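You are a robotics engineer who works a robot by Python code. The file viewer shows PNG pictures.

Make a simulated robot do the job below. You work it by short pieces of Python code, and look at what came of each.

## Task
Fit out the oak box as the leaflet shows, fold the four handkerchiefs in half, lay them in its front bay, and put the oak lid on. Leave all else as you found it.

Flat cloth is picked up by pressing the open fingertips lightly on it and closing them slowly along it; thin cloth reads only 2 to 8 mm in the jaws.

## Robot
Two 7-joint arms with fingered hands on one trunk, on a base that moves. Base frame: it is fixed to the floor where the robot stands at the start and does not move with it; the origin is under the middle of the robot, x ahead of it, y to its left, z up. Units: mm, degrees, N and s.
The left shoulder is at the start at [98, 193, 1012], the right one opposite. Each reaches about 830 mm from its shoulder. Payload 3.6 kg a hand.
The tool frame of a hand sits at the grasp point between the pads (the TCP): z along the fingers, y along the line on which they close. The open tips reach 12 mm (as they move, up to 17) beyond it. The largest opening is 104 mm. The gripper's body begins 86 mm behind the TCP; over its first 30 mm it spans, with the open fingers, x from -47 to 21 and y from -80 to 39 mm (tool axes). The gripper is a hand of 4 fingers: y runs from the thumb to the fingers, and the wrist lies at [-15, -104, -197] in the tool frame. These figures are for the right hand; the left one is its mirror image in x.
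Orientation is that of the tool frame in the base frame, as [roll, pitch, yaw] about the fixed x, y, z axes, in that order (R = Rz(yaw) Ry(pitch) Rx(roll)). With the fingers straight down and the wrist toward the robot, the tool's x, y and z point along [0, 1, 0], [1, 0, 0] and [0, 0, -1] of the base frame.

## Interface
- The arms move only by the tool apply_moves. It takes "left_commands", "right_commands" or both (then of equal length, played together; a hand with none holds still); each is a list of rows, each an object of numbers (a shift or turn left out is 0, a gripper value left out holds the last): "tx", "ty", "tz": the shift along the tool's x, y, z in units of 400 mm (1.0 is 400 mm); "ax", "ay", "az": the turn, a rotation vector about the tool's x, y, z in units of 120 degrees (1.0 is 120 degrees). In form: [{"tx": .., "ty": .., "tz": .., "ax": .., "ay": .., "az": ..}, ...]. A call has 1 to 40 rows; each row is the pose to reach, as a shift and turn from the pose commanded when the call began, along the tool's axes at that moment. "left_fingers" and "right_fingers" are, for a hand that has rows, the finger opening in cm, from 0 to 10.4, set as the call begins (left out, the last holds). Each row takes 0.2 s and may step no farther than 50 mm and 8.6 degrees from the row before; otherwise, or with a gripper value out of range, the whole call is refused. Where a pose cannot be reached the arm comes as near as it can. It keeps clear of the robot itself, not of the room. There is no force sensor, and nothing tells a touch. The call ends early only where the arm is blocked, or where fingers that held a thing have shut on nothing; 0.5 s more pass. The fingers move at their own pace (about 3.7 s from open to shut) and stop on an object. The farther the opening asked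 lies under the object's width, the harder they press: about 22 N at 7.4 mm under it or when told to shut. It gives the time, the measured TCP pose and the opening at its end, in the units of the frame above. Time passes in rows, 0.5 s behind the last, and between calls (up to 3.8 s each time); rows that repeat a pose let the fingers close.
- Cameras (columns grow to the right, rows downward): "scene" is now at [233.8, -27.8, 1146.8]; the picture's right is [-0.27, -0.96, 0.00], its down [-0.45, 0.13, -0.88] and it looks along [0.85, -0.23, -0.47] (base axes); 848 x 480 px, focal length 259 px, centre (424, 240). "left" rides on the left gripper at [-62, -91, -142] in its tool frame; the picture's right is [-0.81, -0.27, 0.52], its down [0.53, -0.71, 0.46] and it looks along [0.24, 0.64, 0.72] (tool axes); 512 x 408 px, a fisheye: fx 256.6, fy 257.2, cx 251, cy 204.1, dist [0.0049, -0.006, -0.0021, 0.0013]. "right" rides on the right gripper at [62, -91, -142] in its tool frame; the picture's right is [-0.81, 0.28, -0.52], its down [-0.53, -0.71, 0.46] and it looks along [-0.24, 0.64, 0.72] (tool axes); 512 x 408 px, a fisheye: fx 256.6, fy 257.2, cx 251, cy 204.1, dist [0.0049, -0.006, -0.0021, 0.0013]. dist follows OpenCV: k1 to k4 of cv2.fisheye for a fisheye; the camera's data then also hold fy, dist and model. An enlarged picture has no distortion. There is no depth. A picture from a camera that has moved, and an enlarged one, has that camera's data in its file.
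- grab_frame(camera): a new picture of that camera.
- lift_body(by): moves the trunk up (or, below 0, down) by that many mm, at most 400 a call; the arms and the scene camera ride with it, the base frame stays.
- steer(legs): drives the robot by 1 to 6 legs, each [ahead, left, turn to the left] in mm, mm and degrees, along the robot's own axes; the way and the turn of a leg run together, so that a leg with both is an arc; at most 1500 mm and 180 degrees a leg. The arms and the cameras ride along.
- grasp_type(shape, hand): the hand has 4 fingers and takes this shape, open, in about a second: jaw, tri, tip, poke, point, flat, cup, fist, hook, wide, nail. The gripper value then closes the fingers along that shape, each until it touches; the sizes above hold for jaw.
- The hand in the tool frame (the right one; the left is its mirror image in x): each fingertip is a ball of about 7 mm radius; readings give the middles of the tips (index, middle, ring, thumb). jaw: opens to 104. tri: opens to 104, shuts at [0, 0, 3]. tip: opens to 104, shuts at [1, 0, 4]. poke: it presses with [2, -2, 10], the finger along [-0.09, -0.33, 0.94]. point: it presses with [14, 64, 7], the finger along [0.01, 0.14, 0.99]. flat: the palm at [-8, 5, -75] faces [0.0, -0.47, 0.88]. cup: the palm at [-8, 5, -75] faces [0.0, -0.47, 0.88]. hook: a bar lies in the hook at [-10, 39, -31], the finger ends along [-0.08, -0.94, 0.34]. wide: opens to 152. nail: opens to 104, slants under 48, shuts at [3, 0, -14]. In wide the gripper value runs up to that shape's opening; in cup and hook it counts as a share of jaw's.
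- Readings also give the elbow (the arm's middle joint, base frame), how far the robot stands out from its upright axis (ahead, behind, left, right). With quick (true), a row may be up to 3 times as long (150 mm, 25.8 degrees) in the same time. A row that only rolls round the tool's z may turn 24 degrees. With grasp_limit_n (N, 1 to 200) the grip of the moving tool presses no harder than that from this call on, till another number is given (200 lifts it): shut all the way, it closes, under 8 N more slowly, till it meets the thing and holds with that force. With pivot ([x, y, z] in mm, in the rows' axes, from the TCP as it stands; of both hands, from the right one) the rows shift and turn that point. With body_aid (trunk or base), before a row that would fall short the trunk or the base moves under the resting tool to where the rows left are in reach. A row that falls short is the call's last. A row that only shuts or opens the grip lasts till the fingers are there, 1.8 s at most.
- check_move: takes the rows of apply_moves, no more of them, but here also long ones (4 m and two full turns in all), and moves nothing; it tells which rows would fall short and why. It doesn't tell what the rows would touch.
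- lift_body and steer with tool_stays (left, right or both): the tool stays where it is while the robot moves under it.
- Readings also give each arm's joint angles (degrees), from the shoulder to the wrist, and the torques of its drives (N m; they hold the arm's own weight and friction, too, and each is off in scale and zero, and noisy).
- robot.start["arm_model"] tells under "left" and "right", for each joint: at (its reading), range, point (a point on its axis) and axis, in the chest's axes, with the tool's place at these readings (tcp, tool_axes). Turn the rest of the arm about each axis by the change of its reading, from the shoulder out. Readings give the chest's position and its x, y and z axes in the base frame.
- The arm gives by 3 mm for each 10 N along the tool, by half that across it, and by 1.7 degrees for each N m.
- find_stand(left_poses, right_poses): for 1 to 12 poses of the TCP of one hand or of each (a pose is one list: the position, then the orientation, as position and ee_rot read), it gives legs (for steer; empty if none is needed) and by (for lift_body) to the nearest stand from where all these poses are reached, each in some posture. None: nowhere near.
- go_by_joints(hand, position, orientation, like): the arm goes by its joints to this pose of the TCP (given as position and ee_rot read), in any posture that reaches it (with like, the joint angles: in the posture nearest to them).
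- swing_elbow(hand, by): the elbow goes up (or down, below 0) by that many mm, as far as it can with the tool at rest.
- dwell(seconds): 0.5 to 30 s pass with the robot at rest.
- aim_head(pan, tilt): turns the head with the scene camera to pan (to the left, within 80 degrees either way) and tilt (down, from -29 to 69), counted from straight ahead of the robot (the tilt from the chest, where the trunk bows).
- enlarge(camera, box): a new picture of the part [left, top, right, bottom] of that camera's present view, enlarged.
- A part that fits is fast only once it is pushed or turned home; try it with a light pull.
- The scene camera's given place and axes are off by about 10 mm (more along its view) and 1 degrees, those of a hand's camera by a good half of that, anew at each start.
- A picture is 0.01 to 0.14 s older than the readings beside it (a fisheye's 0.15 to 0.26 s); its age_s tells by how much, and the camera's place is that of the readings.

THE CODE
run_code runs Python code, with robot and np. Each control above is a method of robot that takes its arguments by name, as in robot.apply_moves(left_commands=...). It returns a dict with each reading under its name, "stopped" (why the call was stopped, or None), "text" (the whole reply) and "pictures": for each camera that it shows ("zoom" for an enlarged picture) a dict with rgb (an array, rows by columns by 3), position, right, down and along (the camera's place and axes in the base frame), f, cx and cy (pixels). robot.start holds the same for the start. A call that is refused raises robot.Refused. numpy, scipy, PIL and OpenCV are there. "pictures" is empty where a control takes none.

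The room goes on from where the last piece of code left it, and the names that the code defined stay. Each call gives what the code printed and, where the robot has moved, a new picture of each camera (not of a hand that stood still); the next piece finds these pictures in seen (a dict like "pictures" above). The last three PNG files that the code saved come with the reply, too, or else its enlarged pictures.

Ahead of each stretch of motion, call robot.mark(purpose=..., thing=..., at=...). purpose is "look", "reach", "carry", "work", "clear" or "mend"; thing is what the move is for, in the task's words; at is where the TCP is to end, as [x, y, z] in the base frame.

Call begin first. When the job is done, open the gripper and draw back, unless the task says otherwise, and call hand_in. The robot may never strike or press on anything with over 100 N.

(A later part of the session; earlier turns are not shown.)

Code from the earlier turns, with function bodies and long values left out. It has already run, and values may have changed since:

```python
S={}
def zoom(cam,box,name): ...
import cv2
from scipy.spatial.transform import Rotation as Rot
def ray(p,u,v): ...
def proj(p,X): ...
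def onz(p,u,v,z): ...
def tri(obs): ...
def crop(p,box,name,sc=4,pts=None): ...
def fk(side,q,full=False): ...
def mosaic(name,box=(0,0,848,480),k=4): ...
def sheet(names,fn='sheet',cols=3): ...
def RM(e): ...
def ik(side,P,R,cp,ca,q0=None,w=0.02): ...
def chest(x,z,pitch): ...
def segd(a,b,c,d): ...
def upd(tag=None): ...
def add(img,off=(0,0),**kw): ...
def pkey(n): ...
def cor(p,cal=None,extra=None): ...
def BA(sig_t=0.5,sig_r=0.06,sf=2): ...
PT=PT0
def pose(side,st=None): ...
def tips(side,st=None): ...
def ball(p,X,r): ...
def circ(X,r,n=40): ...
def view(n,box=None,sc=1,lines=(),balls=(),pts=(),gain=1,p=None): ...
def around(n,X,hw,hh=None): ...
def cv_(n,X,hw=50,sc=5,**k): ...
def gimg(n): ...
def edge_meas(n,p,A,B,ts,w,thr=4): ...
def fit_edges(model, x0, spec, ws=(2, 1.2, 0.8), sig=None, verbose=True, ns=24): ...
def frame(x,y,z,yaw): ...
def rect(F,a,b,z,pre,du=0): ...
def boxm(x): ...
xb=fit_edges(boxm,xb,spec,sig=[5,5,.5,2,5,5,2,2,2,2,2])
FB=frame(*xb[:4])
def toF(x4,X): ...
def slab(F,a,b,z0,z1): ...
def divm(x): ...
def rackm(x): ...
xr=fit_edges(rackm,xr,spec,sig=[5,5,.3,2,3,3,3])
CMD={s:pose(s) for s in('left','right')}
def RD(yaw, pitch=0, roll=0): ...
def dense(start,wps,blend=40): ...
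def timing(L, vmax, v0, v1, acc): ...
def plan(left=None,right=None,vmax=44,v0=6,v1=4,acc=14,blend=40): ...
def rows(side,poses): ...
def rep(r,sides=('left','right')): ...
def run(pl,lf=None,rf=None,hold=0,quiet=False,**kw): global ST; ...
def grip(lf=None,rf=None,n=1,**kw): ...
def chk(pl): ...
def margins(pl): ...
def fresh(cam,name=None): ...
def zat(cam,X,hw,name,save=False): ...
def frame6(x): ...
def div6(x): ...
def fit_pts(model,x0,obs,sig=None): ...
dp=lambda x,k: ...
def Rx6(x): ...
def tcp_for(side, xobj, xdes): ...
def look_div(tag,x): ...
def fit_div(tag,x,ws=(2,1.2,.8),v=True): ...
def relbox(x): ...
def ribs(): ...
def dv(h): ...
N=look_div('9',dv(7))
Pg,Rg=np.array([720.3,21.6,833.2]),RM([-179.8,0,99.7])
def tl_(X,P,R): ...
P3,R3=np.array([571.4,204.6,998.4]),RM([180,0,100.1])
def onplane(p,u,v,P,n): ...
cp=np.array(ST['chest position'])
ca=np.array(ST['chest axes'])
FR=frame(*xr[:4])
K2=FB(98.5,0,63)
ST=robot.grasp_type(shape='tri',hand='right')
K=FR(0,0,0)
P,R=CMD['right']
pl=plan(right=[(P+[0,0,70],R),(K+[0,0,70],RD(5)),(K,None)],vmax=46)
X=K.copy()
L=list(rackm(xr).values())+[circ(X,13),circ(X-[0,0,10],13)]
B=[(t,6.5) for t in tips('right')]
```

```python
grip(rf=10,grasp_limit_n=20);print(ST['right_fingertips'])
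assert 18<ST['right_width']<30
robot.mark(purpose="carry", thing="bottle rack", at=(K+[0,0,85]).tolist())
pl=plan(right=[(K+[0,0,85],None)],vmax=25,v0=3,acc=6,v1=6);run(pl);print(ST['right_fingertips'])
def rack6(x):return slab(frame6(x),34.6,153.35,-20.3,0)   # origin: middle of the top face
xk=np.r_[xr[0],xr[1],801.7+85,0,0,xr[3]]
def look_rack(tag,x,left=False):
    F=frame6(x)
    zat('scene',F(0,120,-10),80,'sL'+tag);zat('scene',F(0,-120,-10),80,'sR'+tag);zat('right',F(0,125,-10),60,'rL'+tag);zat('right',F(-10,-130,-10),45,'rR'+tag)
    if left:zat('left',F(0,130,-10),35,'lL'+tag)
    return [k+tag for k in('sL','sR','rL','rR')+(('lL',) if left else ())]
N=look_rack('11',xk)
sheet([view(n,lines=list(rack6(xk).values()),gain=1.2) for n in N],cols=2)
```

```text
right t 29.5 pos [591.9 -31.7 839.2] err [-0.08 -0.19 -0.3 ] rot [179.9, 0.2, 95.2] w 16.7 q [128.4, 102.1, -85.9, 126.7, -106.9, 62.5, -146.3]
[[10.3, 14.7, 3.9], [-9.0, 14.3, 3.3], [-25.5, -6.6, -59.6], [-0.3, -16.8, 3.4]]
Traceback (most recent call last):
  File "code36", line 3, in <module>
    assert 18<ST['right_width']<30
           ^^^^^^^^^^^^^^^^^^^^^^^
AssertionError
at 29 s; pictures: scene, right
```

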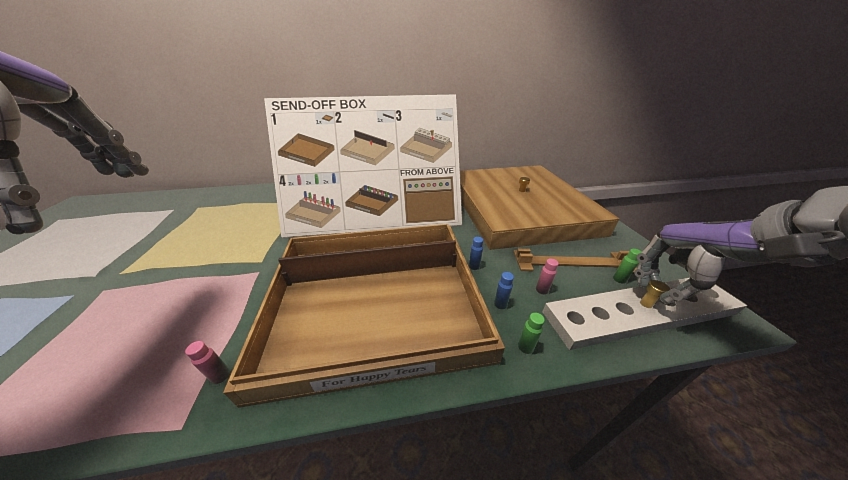

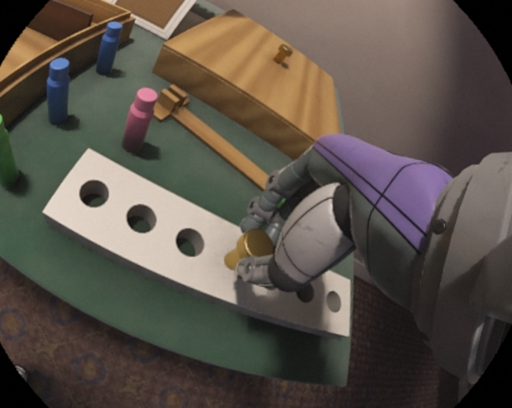

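```python
zat('scene',K,70,'s10b');zat('right',K,45,'r10b')
B=[(t,6.5) for t in tips('right')]
sheet([view(n,balls=B,gain=1.3) for n in('s10b','r10b')],cols=2)
```

```text
at 29 s; pictures: sheet.png
```

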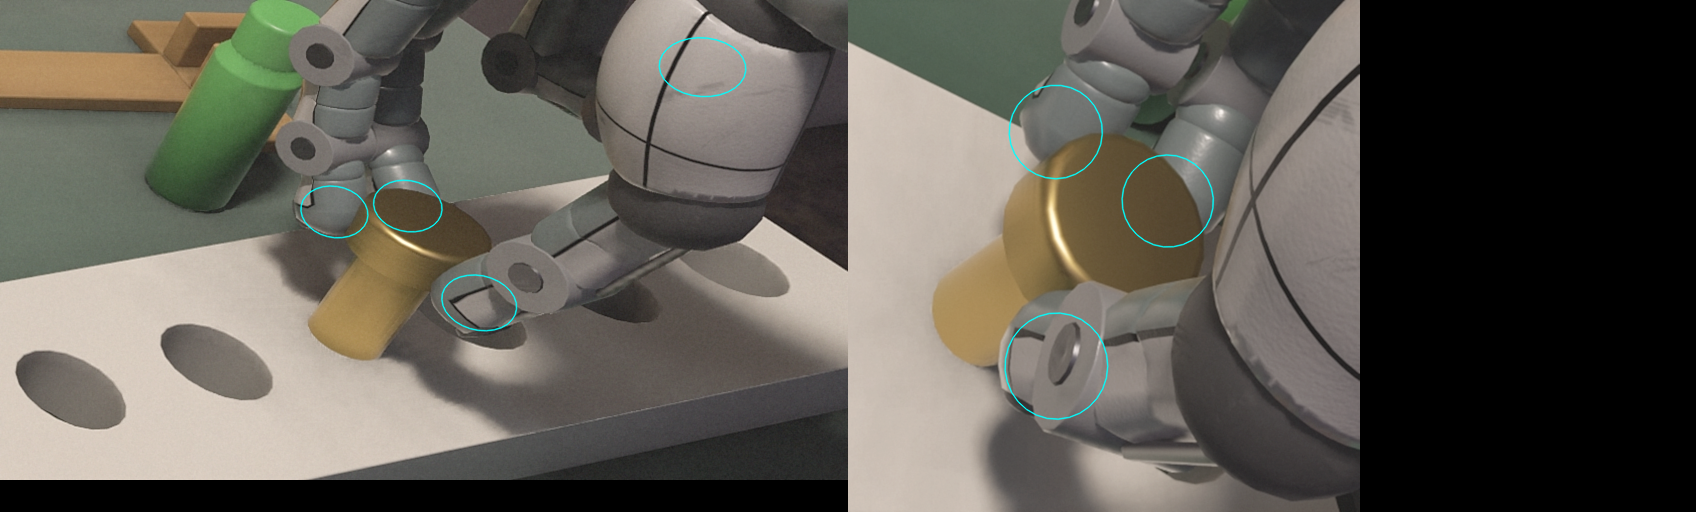

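```python
robot.mark(purpose="carry", thing="bottle rack", at=(K+[0,0,85]).tolist())
pl=plan(right=[(K+[0,0,85],None)],vmax=25,v0=3,acc=6,v1=6);run(pl);print(ST['right_fingertips'])
def rack6(x):return slab(frame6(x),34.6,153.35,-20.3,0)   # origin: middle of the top face
xk=np.r_[xr[0]+2,xr[1],801.7+85,0,0,xr[3]]
def look_rack(tag,x,left=False):
    F=frame6(x)
    zat('scene',F(0,110,-10),85,'sL'+tag);zat('scene',F(0,-120,-10),80,'sR'+tag);zat('right',F(0,125,-10),60,'rL'+tag);zat('right',F(-10,-130,-10),45,'rR'+tag)
    if left:zat('left',F(0,130,-10),35,'lL'+tag)
    return [k+tag for k in('sL','sR','rL','rR')+(('lL',) if left else ())]
N=look_rack('11',xk)
sheet([view(n,lines=list(rack6(xk).values()),gain=1.2) for n in N],cols=2)
```

```text
right t 31.4 pos [591.8 -31.8 924.6] err [-0.18 -0.29  0.1 ] rot [-180.0, 0.2, 95.2] w 15.0 q [132.9, 98.2, -72.5, 122.7, -96.7, 77.7, -149.9]
[[9.2, 15.3, 4.1], [-8.8, 14.2, 3.5], [-25.0, -6.0, -66.5], [0.1, -18.0, 2.8]]
at 31 s; pictures: scene, right, sheet.png
```

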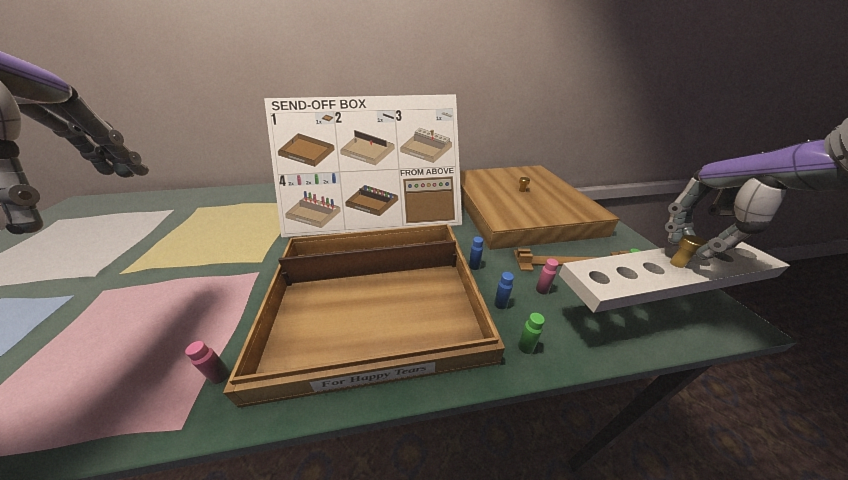

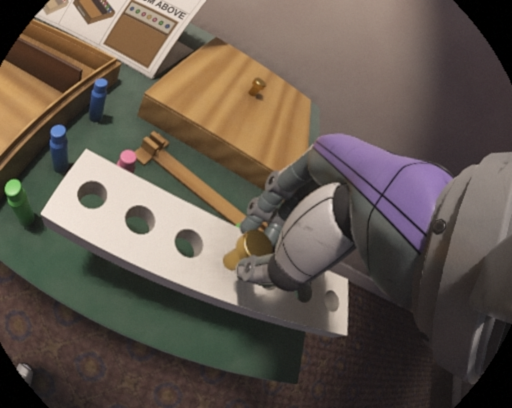

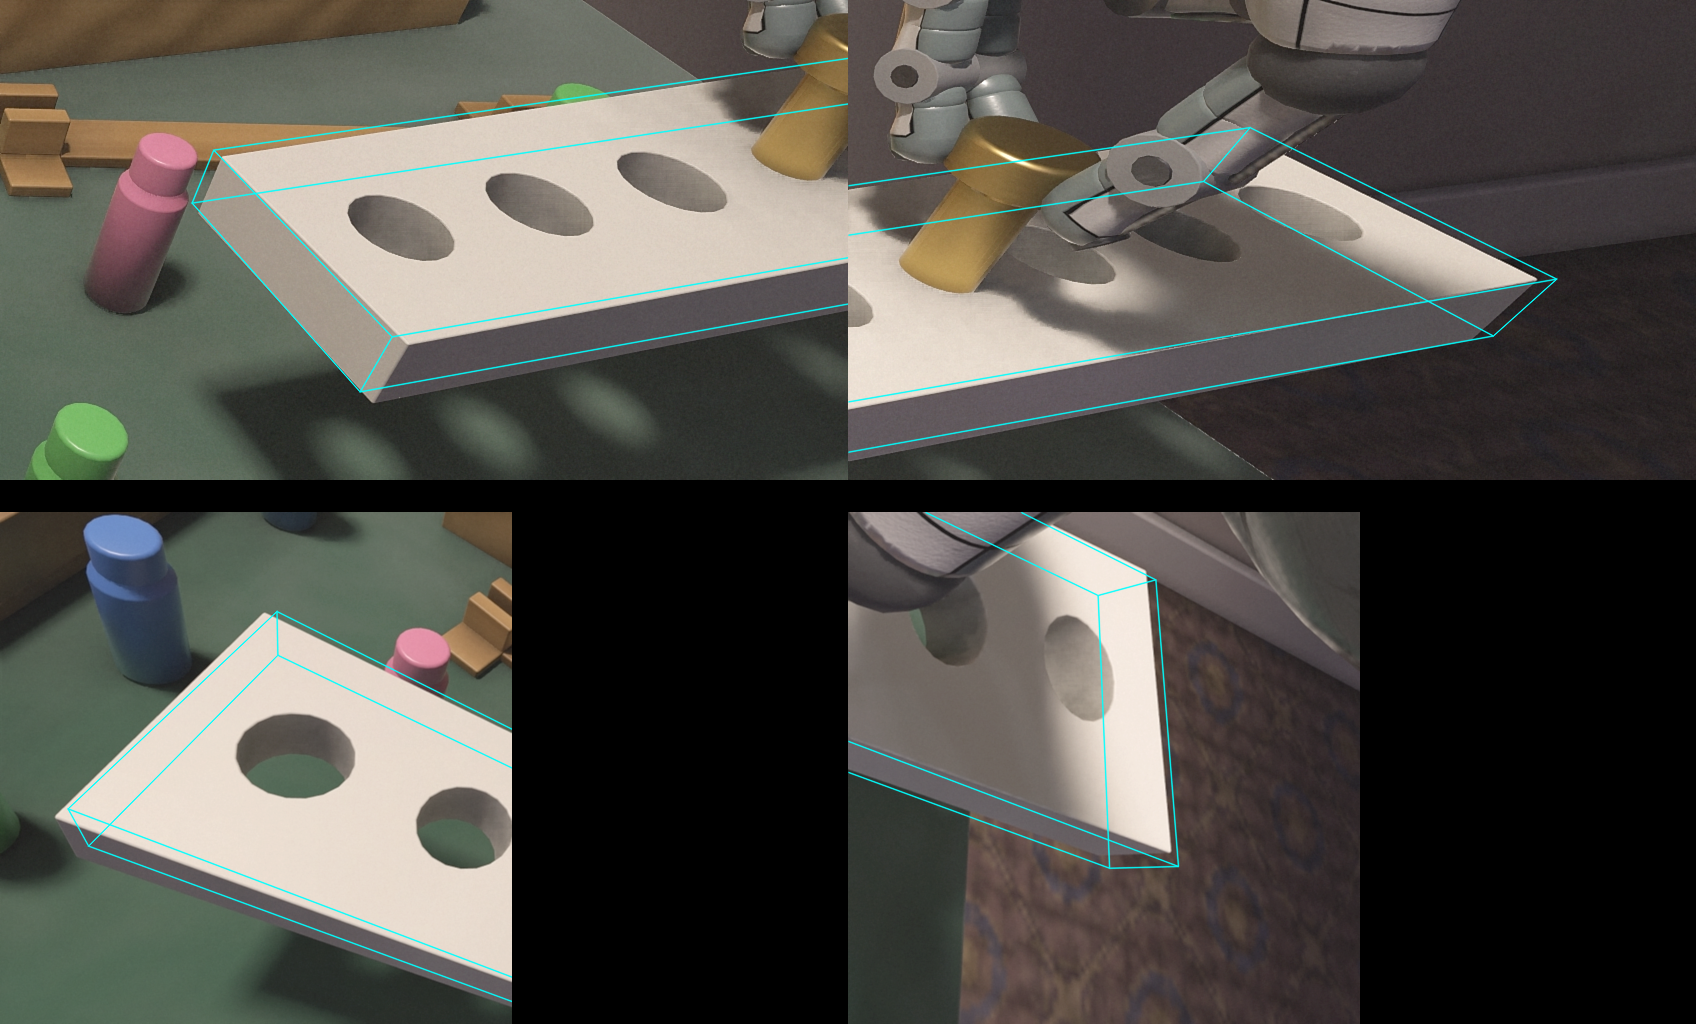

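```python
xk=fit_pts(dp,xk,[('sL11',(34.6,153.35,0),(221,156)),('sL11',(-34.6,153.35,0),(407,345)),('sL11',(-34.6,153.35,-20.3),(373,403)),('sR11',(-34.6,-153.35,0),(690,279)),('rL11',(34.6,153.35,0),(265,100)),('rL11',(-34.6,153.35,0),(55,305)),('rR11',(34.6,-153.35,0),(298,58)),('rR11',(-34.6,-153.35,0),(323,340))])
spec={'sL11':['tF',('tB',.02,.3),'tL','bL','bF'],'sR11':[('tF',.4,.98),('tR',.05,.7)],'rL11':['tF','tB','tL'],'rR11':['tF','tR']}
xk=fit_edges(rack6,xk,spec,ws=(1.2,.8));print(xk)
def fit_box(n,es,v=True):
    x=fit_edges(lambda x:boxm(np.r_[x[0],x[1],xb[2],x[2],xb[4:]]),[xb[0],xb[1],xb[3]],{k:es for k in n},ws=(1.5,1,.8),verbose=v);print('box shift',x-[xb[0],xb[1],xb[3]]);return x
mosaic('m11',(212,200,636,440))
fit_box(['m11'],['iF','iB',('iL',.05,.55),('iR',.05,.55),'lF',('lL',.05,.55),'wF'])
def rk(h):return np.r_[FB(98.4,0,h+20.3),0,0,xb[3]]
Pt,Rt=tcp_for('right',xk,rk(72));P,R=CMD['right'];print(Pt,Rot.from_matrix(Rt).as_euler('xyz',degrees=True))
m2=Pt+[0,0,25];m1=P+[10,30,8]
pl=plan(right=[(m1,R),(m2,Rt,25),(Pt,Rt)],vmax=38,acc=7,v0=4);chk(pl);margins(pl)
```

```text
res [-1.4 -0.9 -0.6 -0.9 -0.3 -3.3 -1.1 -1.1 -0.7  2.  -0.6  3.2  0.3  0.3 -0.   1.6]
sL11:tF n10 0.20/0.01 | sL11:tB n24 0.01/0.01 | sL11:tL n24 -0.15/0.01 | sL11:bL n24 0.57/0.03 | sL11:bF n11 -0.51/0.05 | sR11:tF n24 -0.02/0.13 | sR11:tR n24 0.10/0.03 | rL11:tL n24 0.01/0.01 | rR11:tR n24 -0.29/0.01 | 
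[592.69 -31.02 886.45   0.65   0.18  12.34]
m11:iF n1 0.34/0.00 | m11:iB n22 0.05/0.06 | m11:iL n24 -0.26/0.06 | m11:iR n24 0.11/0.02 | m11:lF n24 0.01/0.11 | m11:lL n24 0.14/0.08 | 
box shift [ 1.33 -0.01 -0.22]
[724.42 419.77 911.74] [179.74   0.63  92.13]
19 rows: every row is in reach
right fingertips at the last pose, as now bent (base frame): [[739.0, 429.0, 908.0], [739.0, 411.0, 908.0], [720.0, 395.0, 978.0], [706.0, 419.0, 909.0]]
right [21, 21, 20, 20, 19, 20, 22, 24, 23, 22, 21, 21, 21, 22, 23, 24, 24, 25, 25] [ 135.   12.  -83.   78. -121.   90. -108.]
at 31 s; pictures: scene, 165_zoom.png, 166_zoom.png, 167_zoom.png
```

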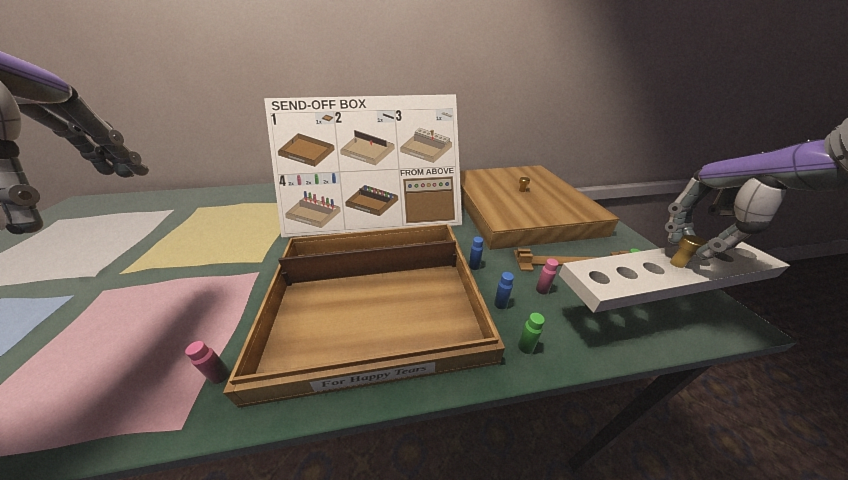

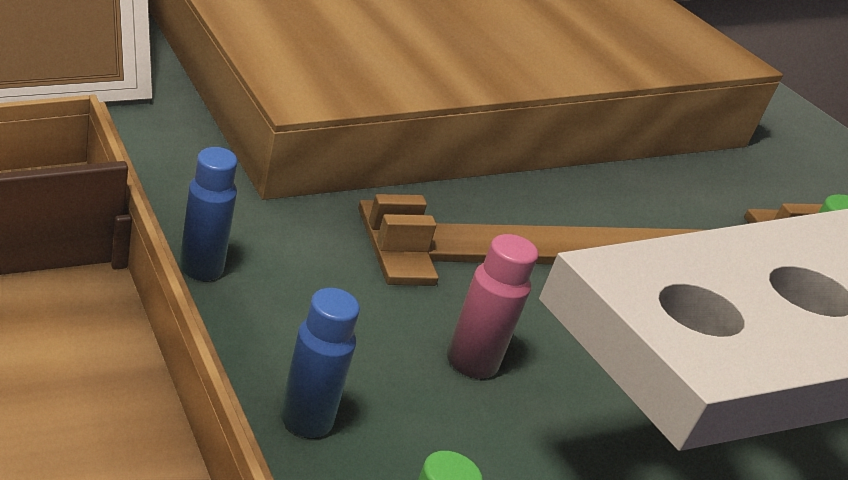

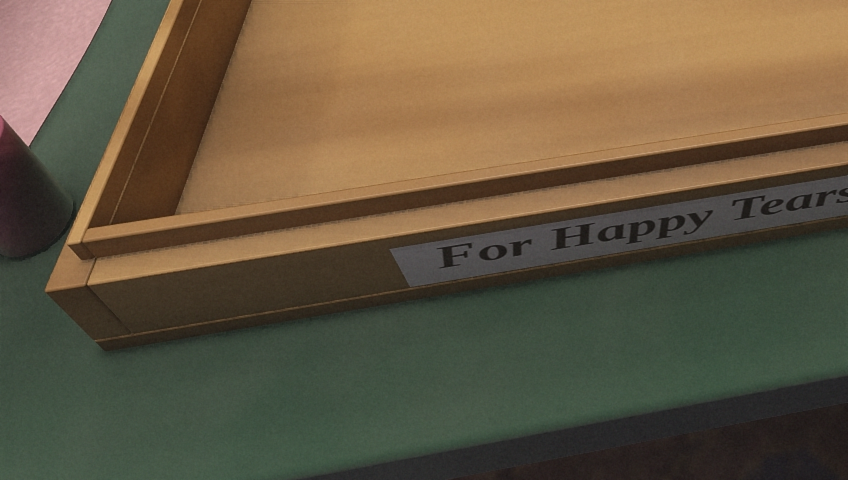

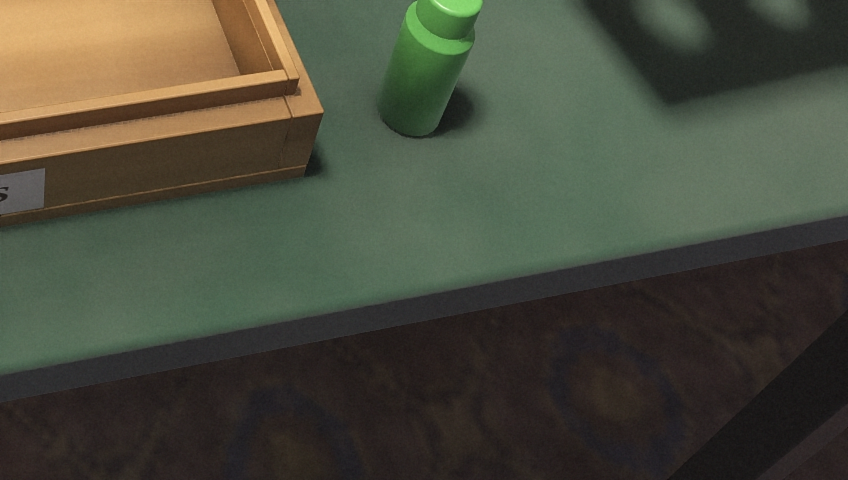

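```python
def shift(n0,n1,X,h=40):
    o=[]
    for n in(n0,n1):
        u,v=proj(cor(n),X);g=cv2.cvtColor(S[n]['rgb'],cv2.COLOR_RGB2GRAY).astype(np.float32)
        o.append((cv2.getRectSubPix(g,(2*h,2*h),(u-.5,v-.5)),np.array([u-S[n]['cx'],v-S[n]['cy']])))
    W=np.eye(2,3,dtype=np.float32)
    try:_,W=cv2.findTransformECC(o[0][0],o[1][0],W,cv2.MOTION_TRANSLATION,(3,100,1e-5),None,3)
    except Exception as e:return None
    return W[:,2],W[:,2]+o[1][1]-o[0][1]
for k in('lipFL','lipFR','lipBL','labTL','lfBR','lidFL','blue1','green1','pkFR'):print(k,shift('m3','m11',PT[k],25))
for n in('m3','s5a','sL7','sL9','s10','m11'):print(n,S[n]['position'],S[n]['along'].round(4).tolist(),S[n]['right'].round(4).tolist())
spec={'sL11':['tF',('tB',.02,.3),'tL','bL','bF'],'sR11':[('tF',.4,.98),('tR',.05,.7)],'rL11':[('tF',.02,.25),('tB',.02,.25),'tL'],'rR11':[('tF',.7,.98),'tR']}
xk=fit_edges(rack6,xk,spec,ws=(3,2,1.2,.8));print(xk)
sheet([view(n,lines=list(rack6(xk).values()),gain=1.2) for n in N],cols=2)
```

```text
lipFL (array([-3.94,  7.62], dtype=float32), array([-5.2 ,  7.98]))
lipFR (array([3.27, 8.39], dtype=float32), array([3.26, 8.35]))
lipBL (array([0.75, 0.48], dtype=float32), array([0.11, 0.32]))
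labTL (array([-2.22,  8.24], dtype=float32), array([-3.05,  8.54]))
lfBR (array([0.12, 0.01], dtype=float32), array([-0.04, -0.25]))
lidFL (array([0.23, 0.02], dtype=float32), array([ 0.14, -0.29]))
blue1 (array([-0.07, -0.45], dtype=float32), array([-0.09, -0.71]))
green1 (array([0.65, 0.63], dtype=float32), array([0.77, 0.47]))
pkFR (array([ 0.12, -0.01], dtype=float32), array([-0.6 , -0.06]))
m3 [ 318.3  313.6 1132.5] [0.808, 0.0011, -0.5892] [0.0013, -1.0, 0.0]
s5a [ 318.1  313.5 1133.3] [0.8081, 0.001, -0.5891] [0.0012, -1.0, 0.0]
sL7 [ 318.1  313.5 1133.4] [0.808, 0.001, -0.5891] [0.0012, -1.0, 0.0]
sL9 [ 318.1  313.5 1133.4] [0.8081, 0.001, -0.5891] [0.0012, -1.0, 0.0]
s10 [ 318.3  313.6 1132.2] [0.8081, 0.001, -0.5891] [0.0012, -1.0, 0.0]
m11 [ 318.5  313.5 1132.2] [0.808, 0.001, -0.5892] [0.0012, -1.0, -0.0001]
sL11:tF n10 -0.72/0.01 | sL11:tB n24 -0.82/0.02 | sL11:tL n24 -0.56/0.08 | sL11:bL n24 0.21/0.04 | sR11:tF n24 -1.01/0.10 | sR11:tR n24 0.08/0.08 | rL11:tF n24 0.09/0.01 | rL11:tB n20 0.18/0.01 | rL11:tL n24 0.07/0.02 | rR11:tF n24 0.12/0.03 | rR11:tR n24 -0.31/0.09 | 
[593.56 -30.72 886.31   0.58  -0.06  12.26]
at 31 s; pictures: sheet.png
```

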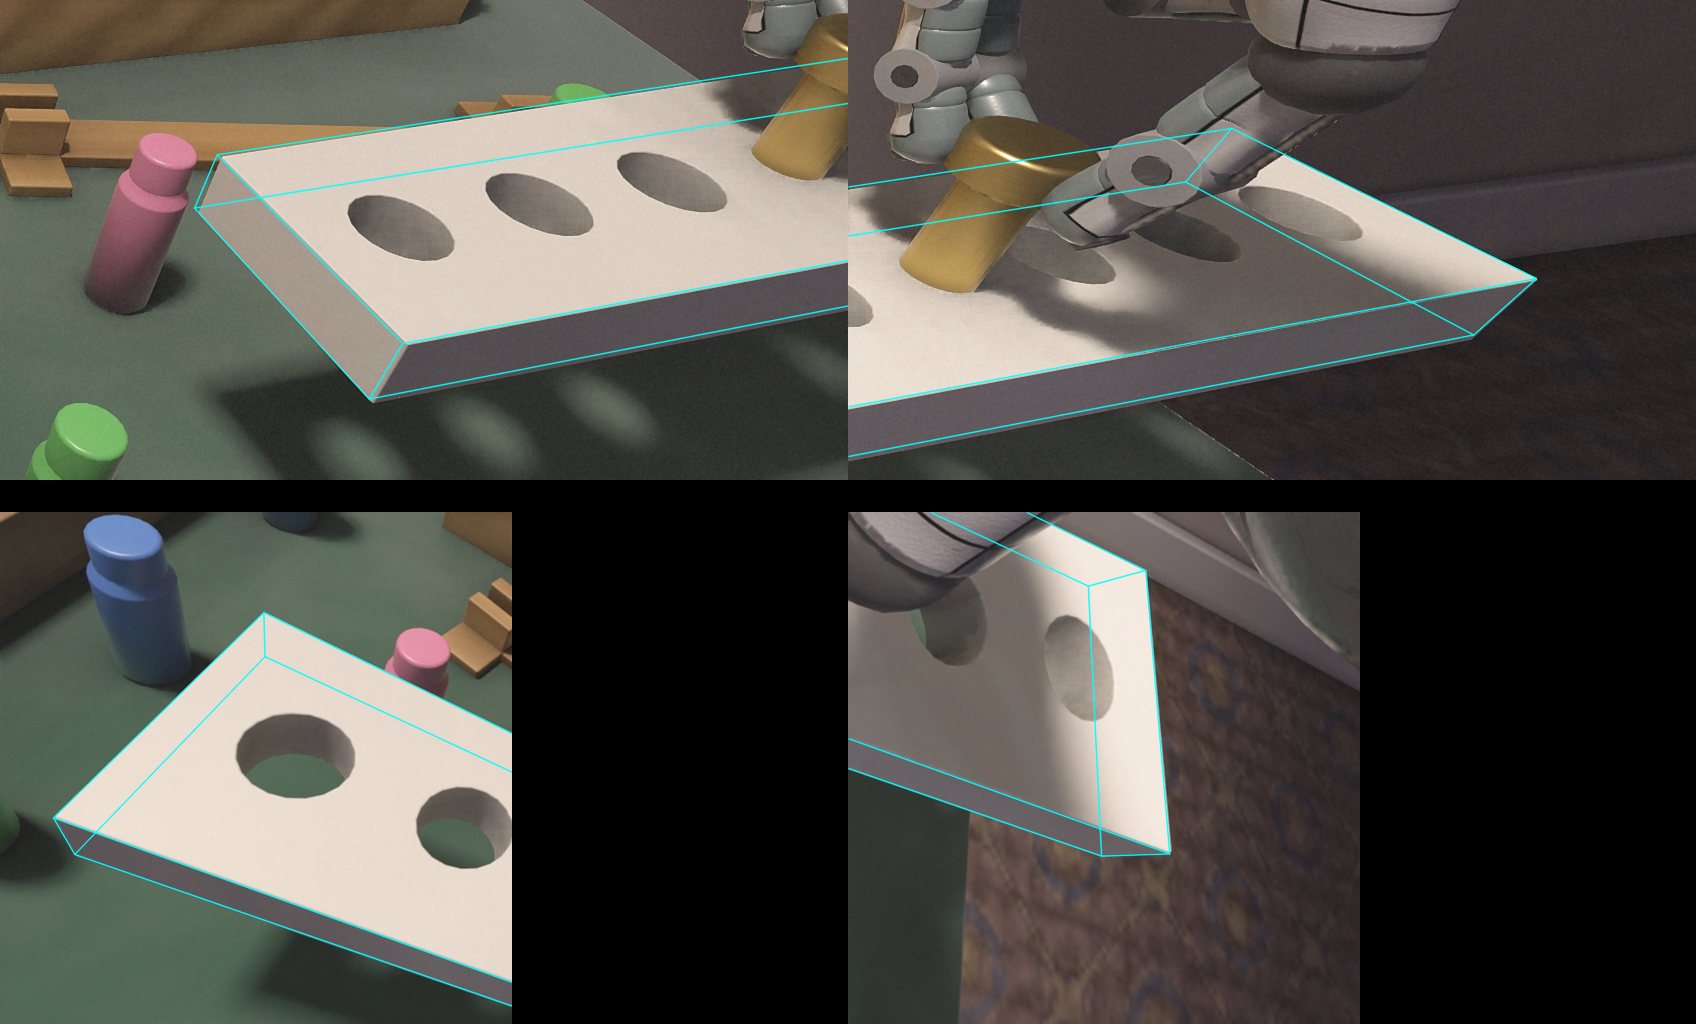

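```python
def set_box(x):
    global FB
    xb[0],xb[1],xb[3]=x;FB=frame(*xb[:4])
zat('left',[700,560,820],55,'l11a');zat('left',[480,530,820],55,'l11b');zat('left',[740,270,820],45,'l11c')
bm=lambda x:boxm(np.r_[x[0],x[1],xb[2],x[2],xb[4:]])
x=fit_pts(lambda x,k:frame(x[0],x[1],xb[2],x[2])(k),np.array([xb[0],xb[1],xb[3]]),[('m11',(-146,166.1,38.44),(47,480+292)),('m11',(-146,-166.1,38.44),(848+323,480+113))])
spec={'m11':['iB',('iL',.05,.55),('iR',.05,.55),'lF',('lL',.05,.55),'wF'],'l11a':['iL','wL','lB','iB'],'l11b':['iL','wL','wF']}
x=fit_edges(bm,x,spec,ws=(1.5,1,.8));print(x,x-[xb[0],xb[1],xb[3]]);set_box(x)
L=list(boxm(xb).values())+list(div6(dv(7)).values())
sheet([view('m11',(0,0,1250,900),0.82,lines=L),view('l11a',lines=L,gain=1.3),view('l11b',lines=L,gain=1.3),view('l11c',lines=L,gain=1.3)],cols=2)
```

```text
res [-2.6 -1.1  3.  -1.3]
m11:iB n24 -0.17/0.02 | m11:iL n24 -0.29/0.02 | m11:iR n24 0.09/0.01 | m11:lF n24 0.07/0.03 | m11:lL n24 0.10/0.06 | m11:wF n24 -0.03/0.03 | l11a:iL n13 0.21/0.10 | l11a:wL n12 0.00/0.04 | l11a:lB n10 0.13/0.05 | l11a:iB n10 0.12/0.04 | l11b:iL n3 0.66/0.13 | l11b:wL n9 -0.28/0.10 | l11b:wF n14 -0.02/0.04 | 
[625.79 403.06   9.32] [-2.5  -0.55 -0.16]
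at 31 s; pictures: none, as the robot has not moved
```

```python
Pt,Rt=tcp_for('right',xk,rk(71));P,R=CMD['right']
pl=plan(right=[(P+[10,30,8],R),(Pt+[0,0,25],Rt,25),(Pt,Rt)],vmax=38,acc=7,v0=4)
robot.mark(purpose="carry", thing="bottle rack", at=Pt.tolist())
run(pl)
N=look_rack('12',rk(71),True)
L=list(rack6(rk(71)).values())+list(rect(FB,135.16,155.23,48.5,'i').values())+list(rect(FB,2.4,153.35,64.7,'d',54.1).values())
sheet([view(n,lines=L,gain=1.2) for n in N],cols=2)
```

```text
right t 35.7 pos [721.2 419.3 910.5] err [-0.04  0.63 -0.39] rot [180.0, 0.4, 92.2] w 15.6 q [136.0, 13.0, -84.8, 79.4, -118.6, 88.5, -107.1]
at 36 s; pictures: scene, right, sheet.png
```

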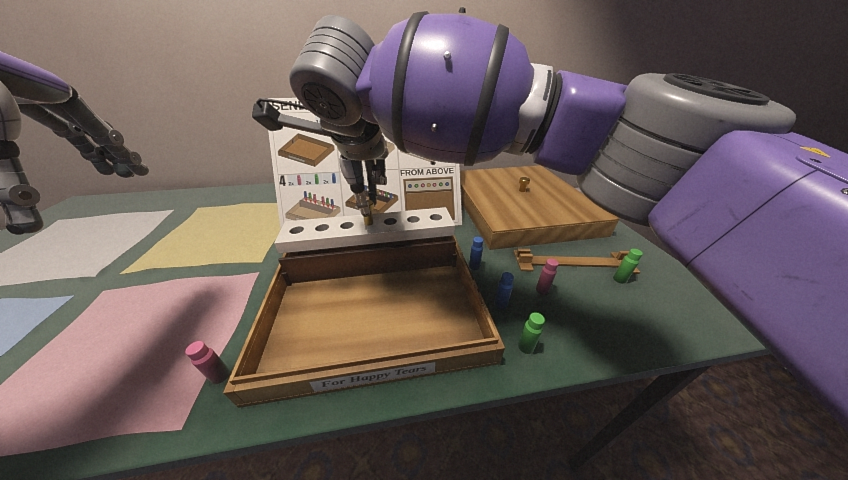

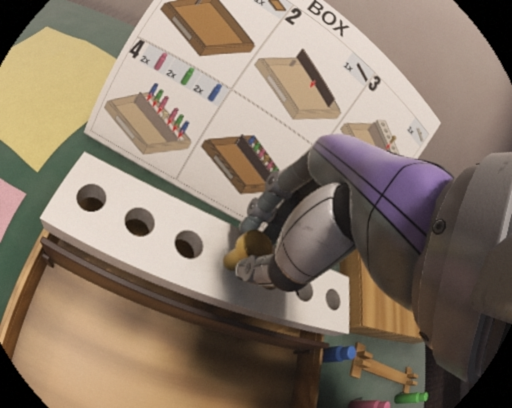

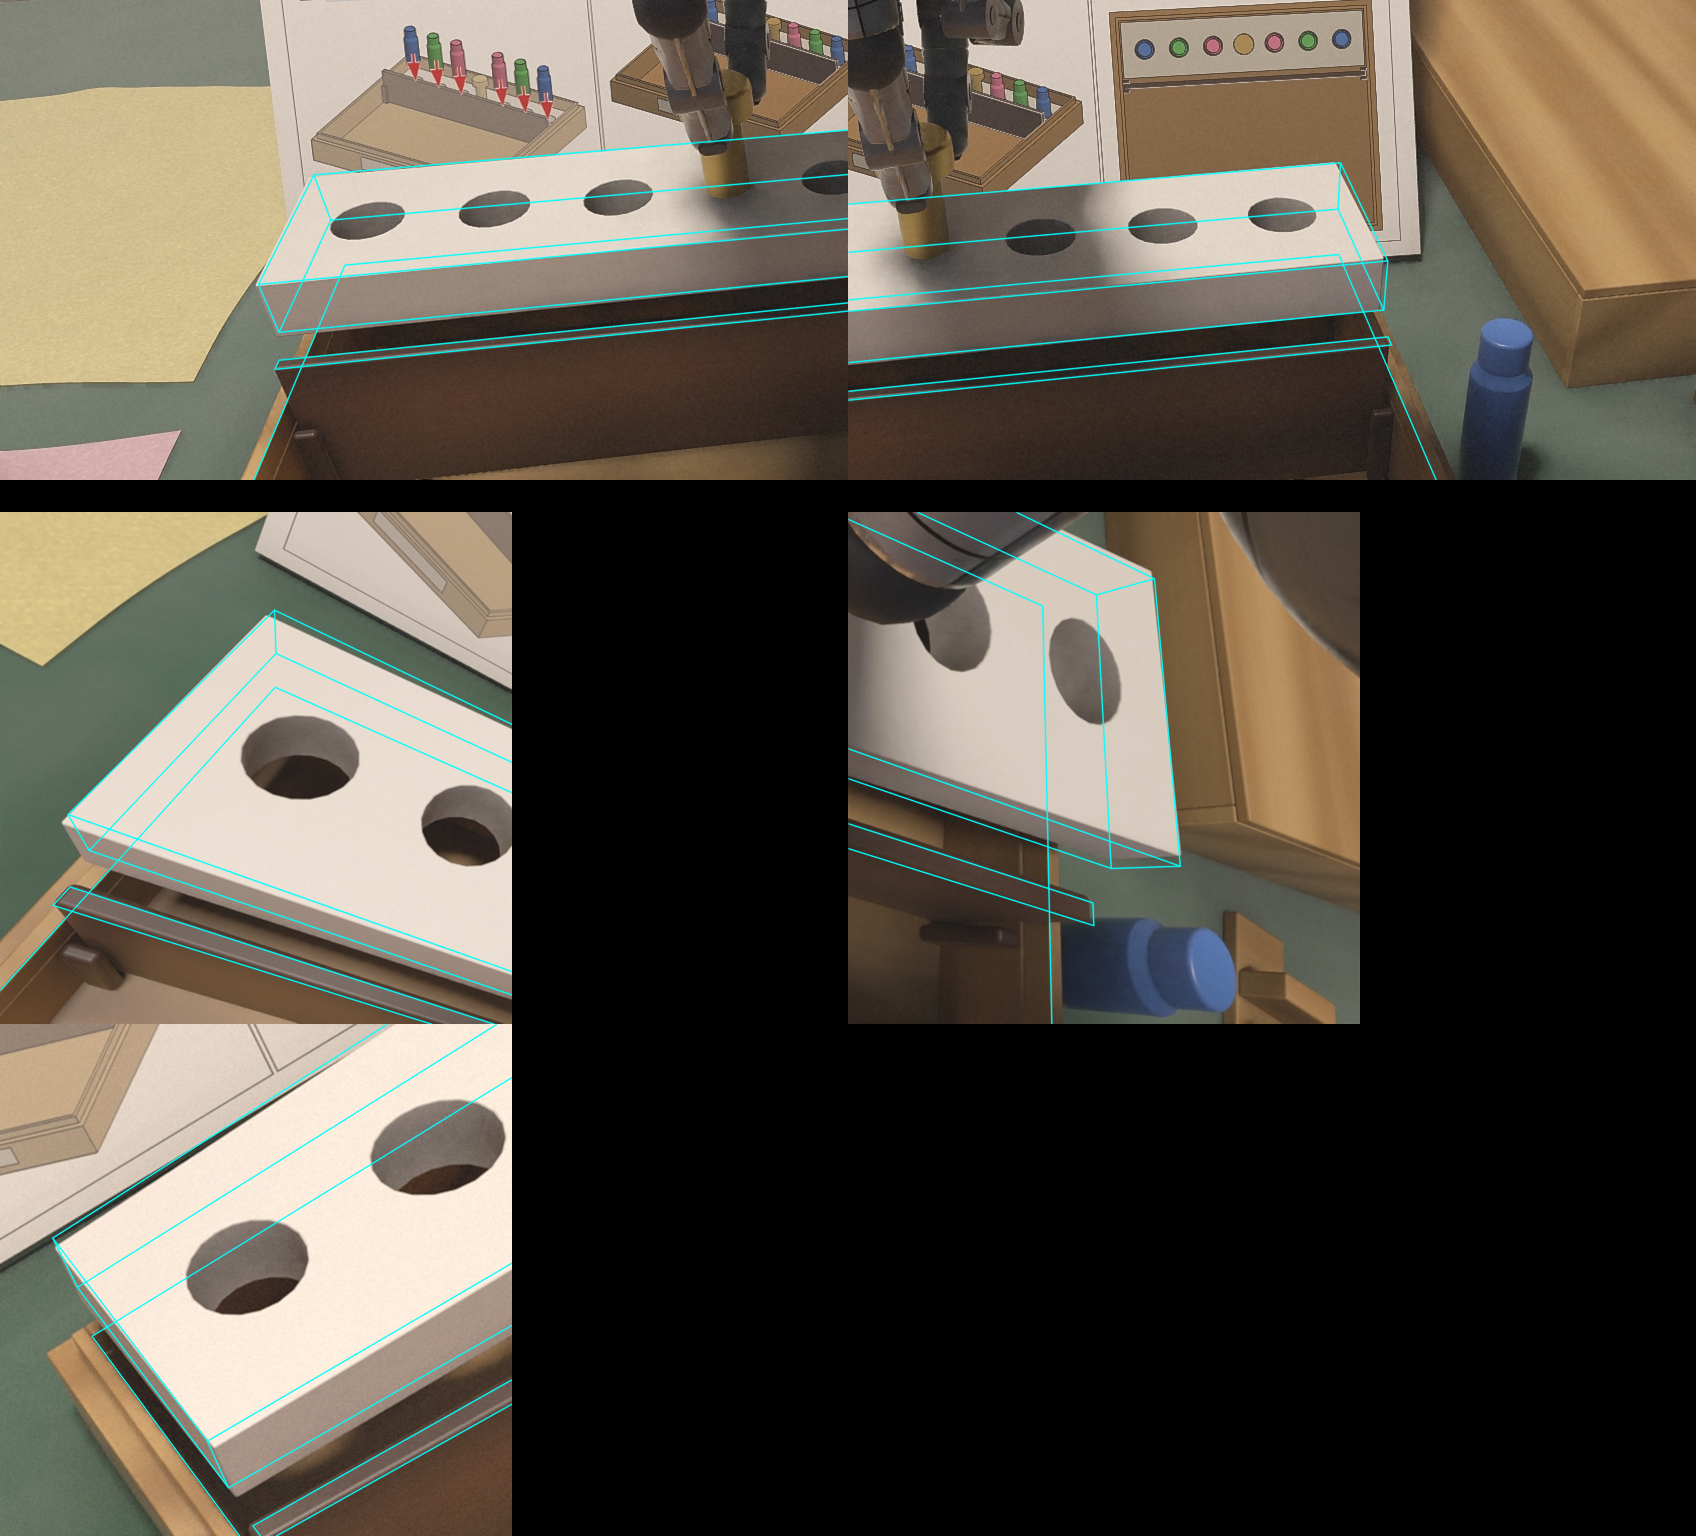

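```python
def fit_rack(tag,x,ws=(3,2,1.2,.8),v=True,low=False):
    spec={'sL'+tag:[('tF',.02,.4),('tB',.02,.3),'tL']+([] if low else[('bF',.02,.4)]),'sR'+tag:[('tF',.6,.98),('tB',.65,.98),'tR']+([] if low else[('bF',.6,.98)]),'rL'+tag:[('tF',.02,.25),('tB',.02,.25),'tL'],'rR'+tag:[('tF',.7,.98),'tR'],'lL'+tag:[('tF',.02,.25),('tB',.02,.25),'tL']}
    x=fit_edges(rack6,x,spec,ws=ws,verbose=v);F=frame6(x)
    print('L',toF(xb,F(0,153.35,-20.3)),'R',toF(xb,F(0,-153.35,-20.3)),'ang',x[3:]-[0,0,xb[3]]);return x
x12=fit_rack('12',rk(71))
A=tcp_for('right',x12,rk(66));B=tcp_for('right',x12,rk(52))
pl=plan(right=[A,B],vmax=8,v0=4,v1=3,blend=3)
robot.mark(purpose="carry", thing="bottle rack", at=B[0].tolist())
run(pl)
N=look_rack('13',rk(52),True);x13=fit_rack('13',rk(52),ws=(1.5,1.2,.8),low=True)
L=list(rack6(x13).values())+list(rect(FB,135.16,155.23,48.5,'i').values())
sheet([view(n,lines=L,gain=1.2) for n in N[2:]])
```

```text
sL12:tF n24 0.22/0.05 | sL12:tB n23 0.26/0.02 | sL12:tL n24 0.34/0.05 | sL12:bF n24 -0.62/0.04 | sR12:tF n24 -0.09/0.04 | sR12:tB n24 0.00/0.03 | sR12:tR n24 0.71/0.04 | sR12:bF n24 -0.84/0.02 | rL12:tF n24 0.18/0.02 | rL12:tB n20 -0.17/0.02 | rL12:tL n24 -0.59/0.04 | rR12:tF n24 0.09/0.01 | rR12:tR n24 -0.60/0.01 | lL12:tF n18 -0.07/0.04 | lL12:tB n24 -0.15/0.04 | lL12:tL n24 0.07/0.01 | 
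L [ 95.72 153.78  71.51] R [ 100.42 -152.88   70.55] ang [0.18 0.34 0.88]
right t 36.7 pos [721.6 419.  891.9] err [0.35 0.58 0.05] rot [179.5, 0.5, 91.2] w 15.6 q [134.4, 13.2, -86.1, 80.7, -120.5, 87.8, -104.5]
sL13:tF n24 0.04/0.01 | sL13:tB n23 -0.01/0.02 | sL13:tL n24 -0.14/0.06 | sR13:tF n24 0.04/0.02 | sR13:tB n24 0.10/0.02 | sR13:tR n24 0.42/0.06 | rL13:tF n24 -0.15/0.02 | rL13:tB n20 -0.58/0.06 | rR13:tF n24 -0.05/0.00 | rR13:tR n1 -1.28/0.00 | lL13:tF n20 0.60/0.07 | lL13:tB n24 0.59/0.10 | lL13:tL n24 -0.03/0.01 | 
L [ 97.89 154.07  53.73] R [  98.79 -152.62   51.41] ang [0.43 0.5  0.17]
at 37 s; pictures: scene, right, sheet.png
```

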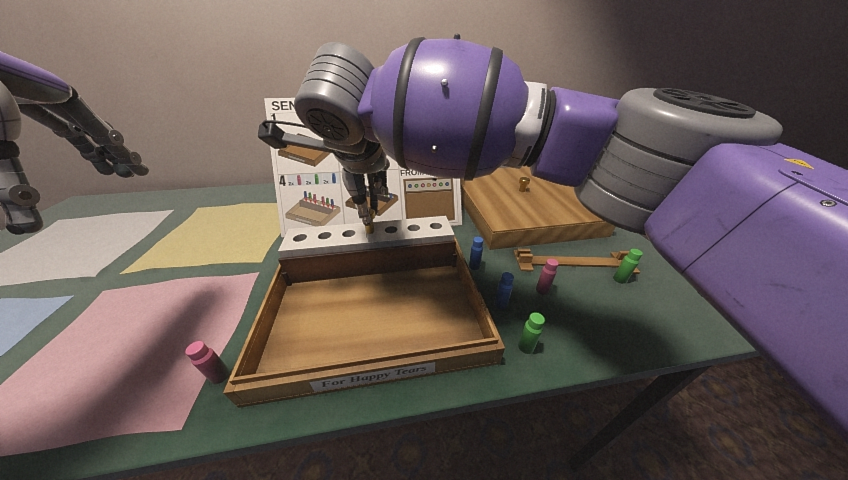

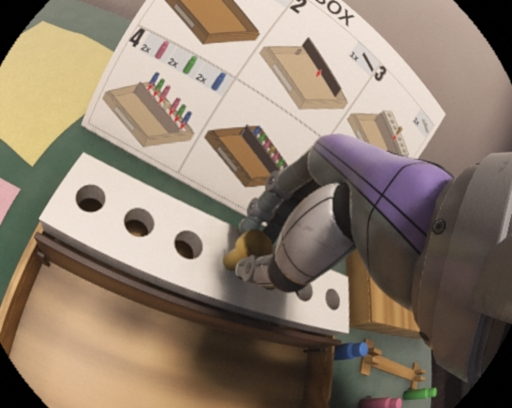

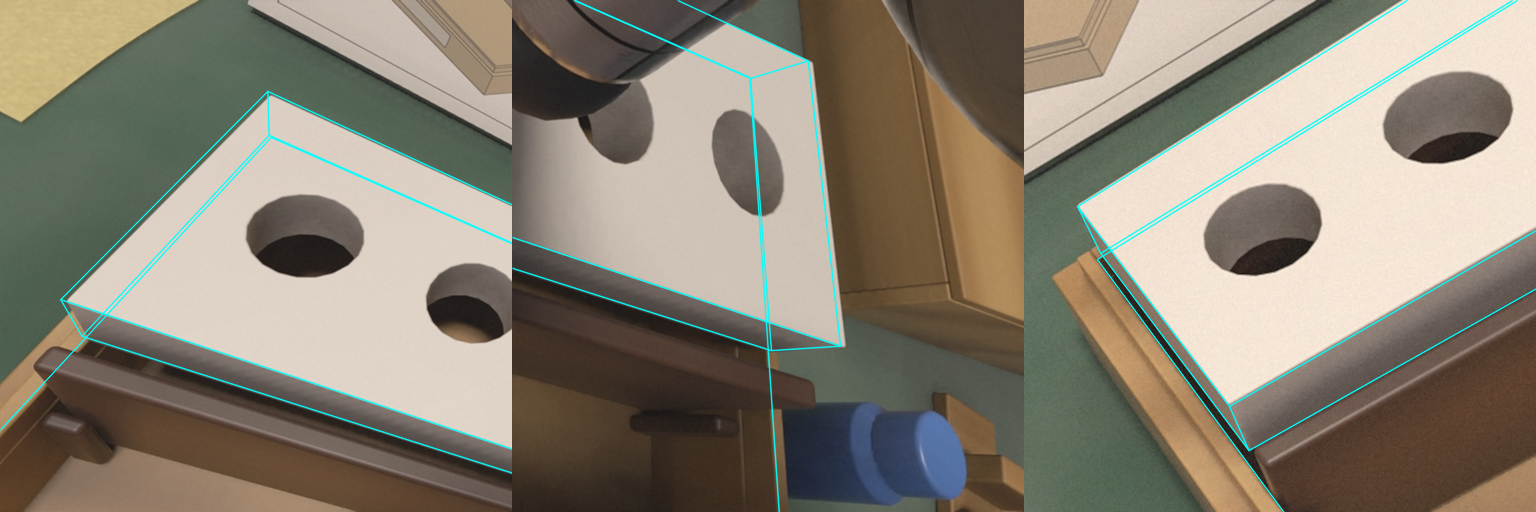

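```python
x13[:3]-=FB(0,0.15,0)-FB(0,0,0)
A=tcp_for('right',x13,rk(50.5));B=tcp_for('right',x13,rk(6.8))
pl=plan(right=[A,B],vmax=8,v0=2,v1=3,acc=3,blend=1)
robot.mark(purpose="carry", thing="bottle rack", at=B[0].tolist())
run(pl)
N=look_rack('14',rk(7),True)
L=list(rect(frame6(rk(7)),34.6,153.35,0,'t').values())+list(rect(FB,135.16,155.23,48.5,'i').values())+[circ(FB(98.4,v,27.3),12) for v in(-125,-82,-39,39,82,125)]
sheet([view(n,lines=L,gain=1.2) for n in N[2:]])
```

```text
right t 38.7 pos [720.8 420.4 860.4] err [-0.03  2.19 14.33] rot [178.3, 0.7, 91.3] w 18.0 q [131.6, 13.5, -88.4, 82.5, -124.0, 85.6, -101.8]
at 39 s; pictures: scene, right, sheet.png
```

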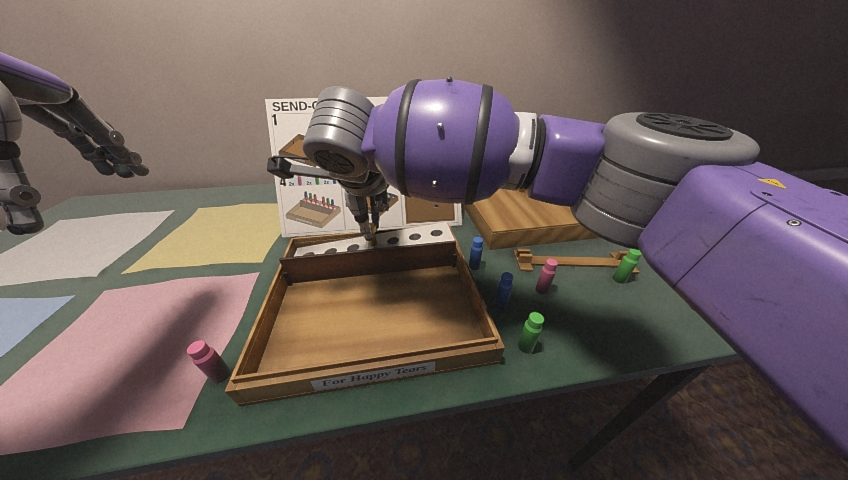

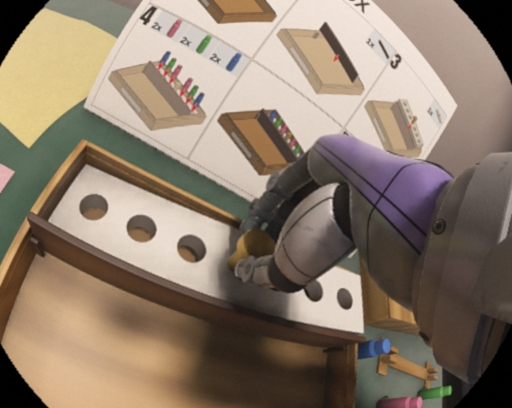

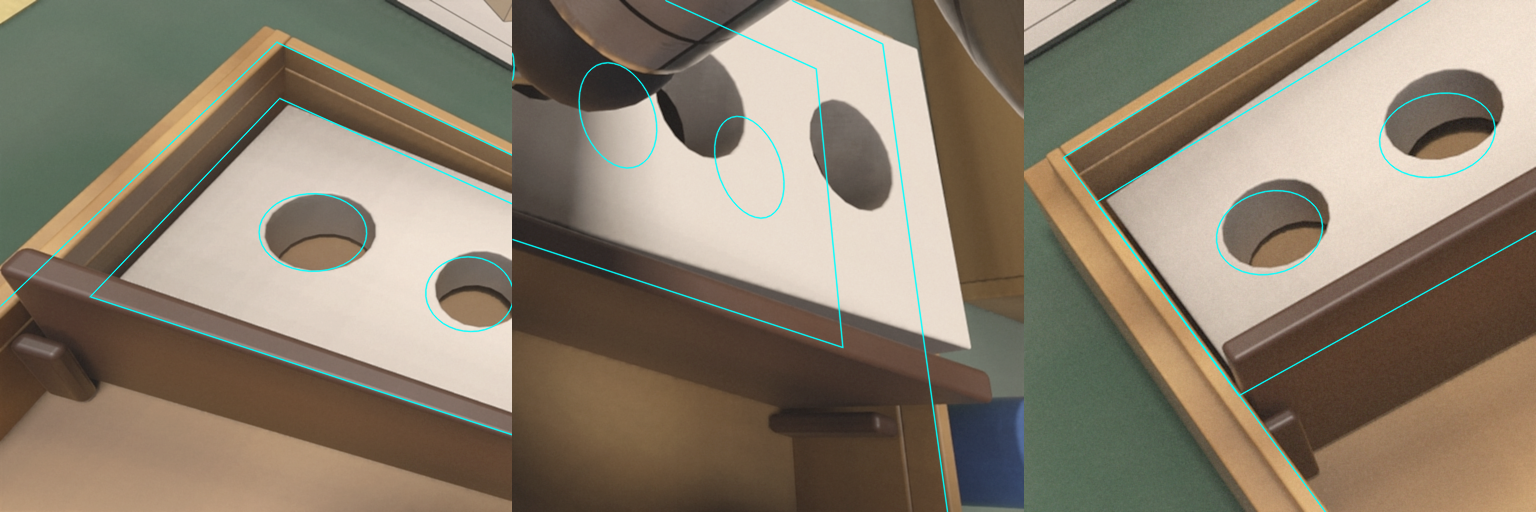

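```python
P,R=CMD['right']
robot.mark(purpose="mend", thing="bottle rack", at=(P+[0,0,20]).tolist())
run(plan(right=[(P+[0,0,20],R)],vmax=10,v0=8,v1=4));print(ST['right_fingertips'])
xg=np.r_[FB(98.4,0,48.3),-7.7,0,xb[3]]
N=look_rack('15',xg,True)
L=list(rack6(xg).values())+list(rect(FB,135.16,155.23,48.5,'i').values())
sheet([view(n,gain=1.2) for n in N],cols=2)
```

```text
right t 39.8 pos [720.5 418.2 865.5] err [-0.33 -0.01 -0.57] rot [179.0, 1.3, 91.2] w 16.0 q [132.4, 13.4, -88.1, 82.2, -122.8, 86.6, -102.5]
[[8.9, 13.9, 3.9], [-8.6, 14.3, 2.5], [-25.0, -6.0, -66.5], [0.9, -17.7, 3.5]]
at 40 s; pictures: scene, right, sheet.png
```

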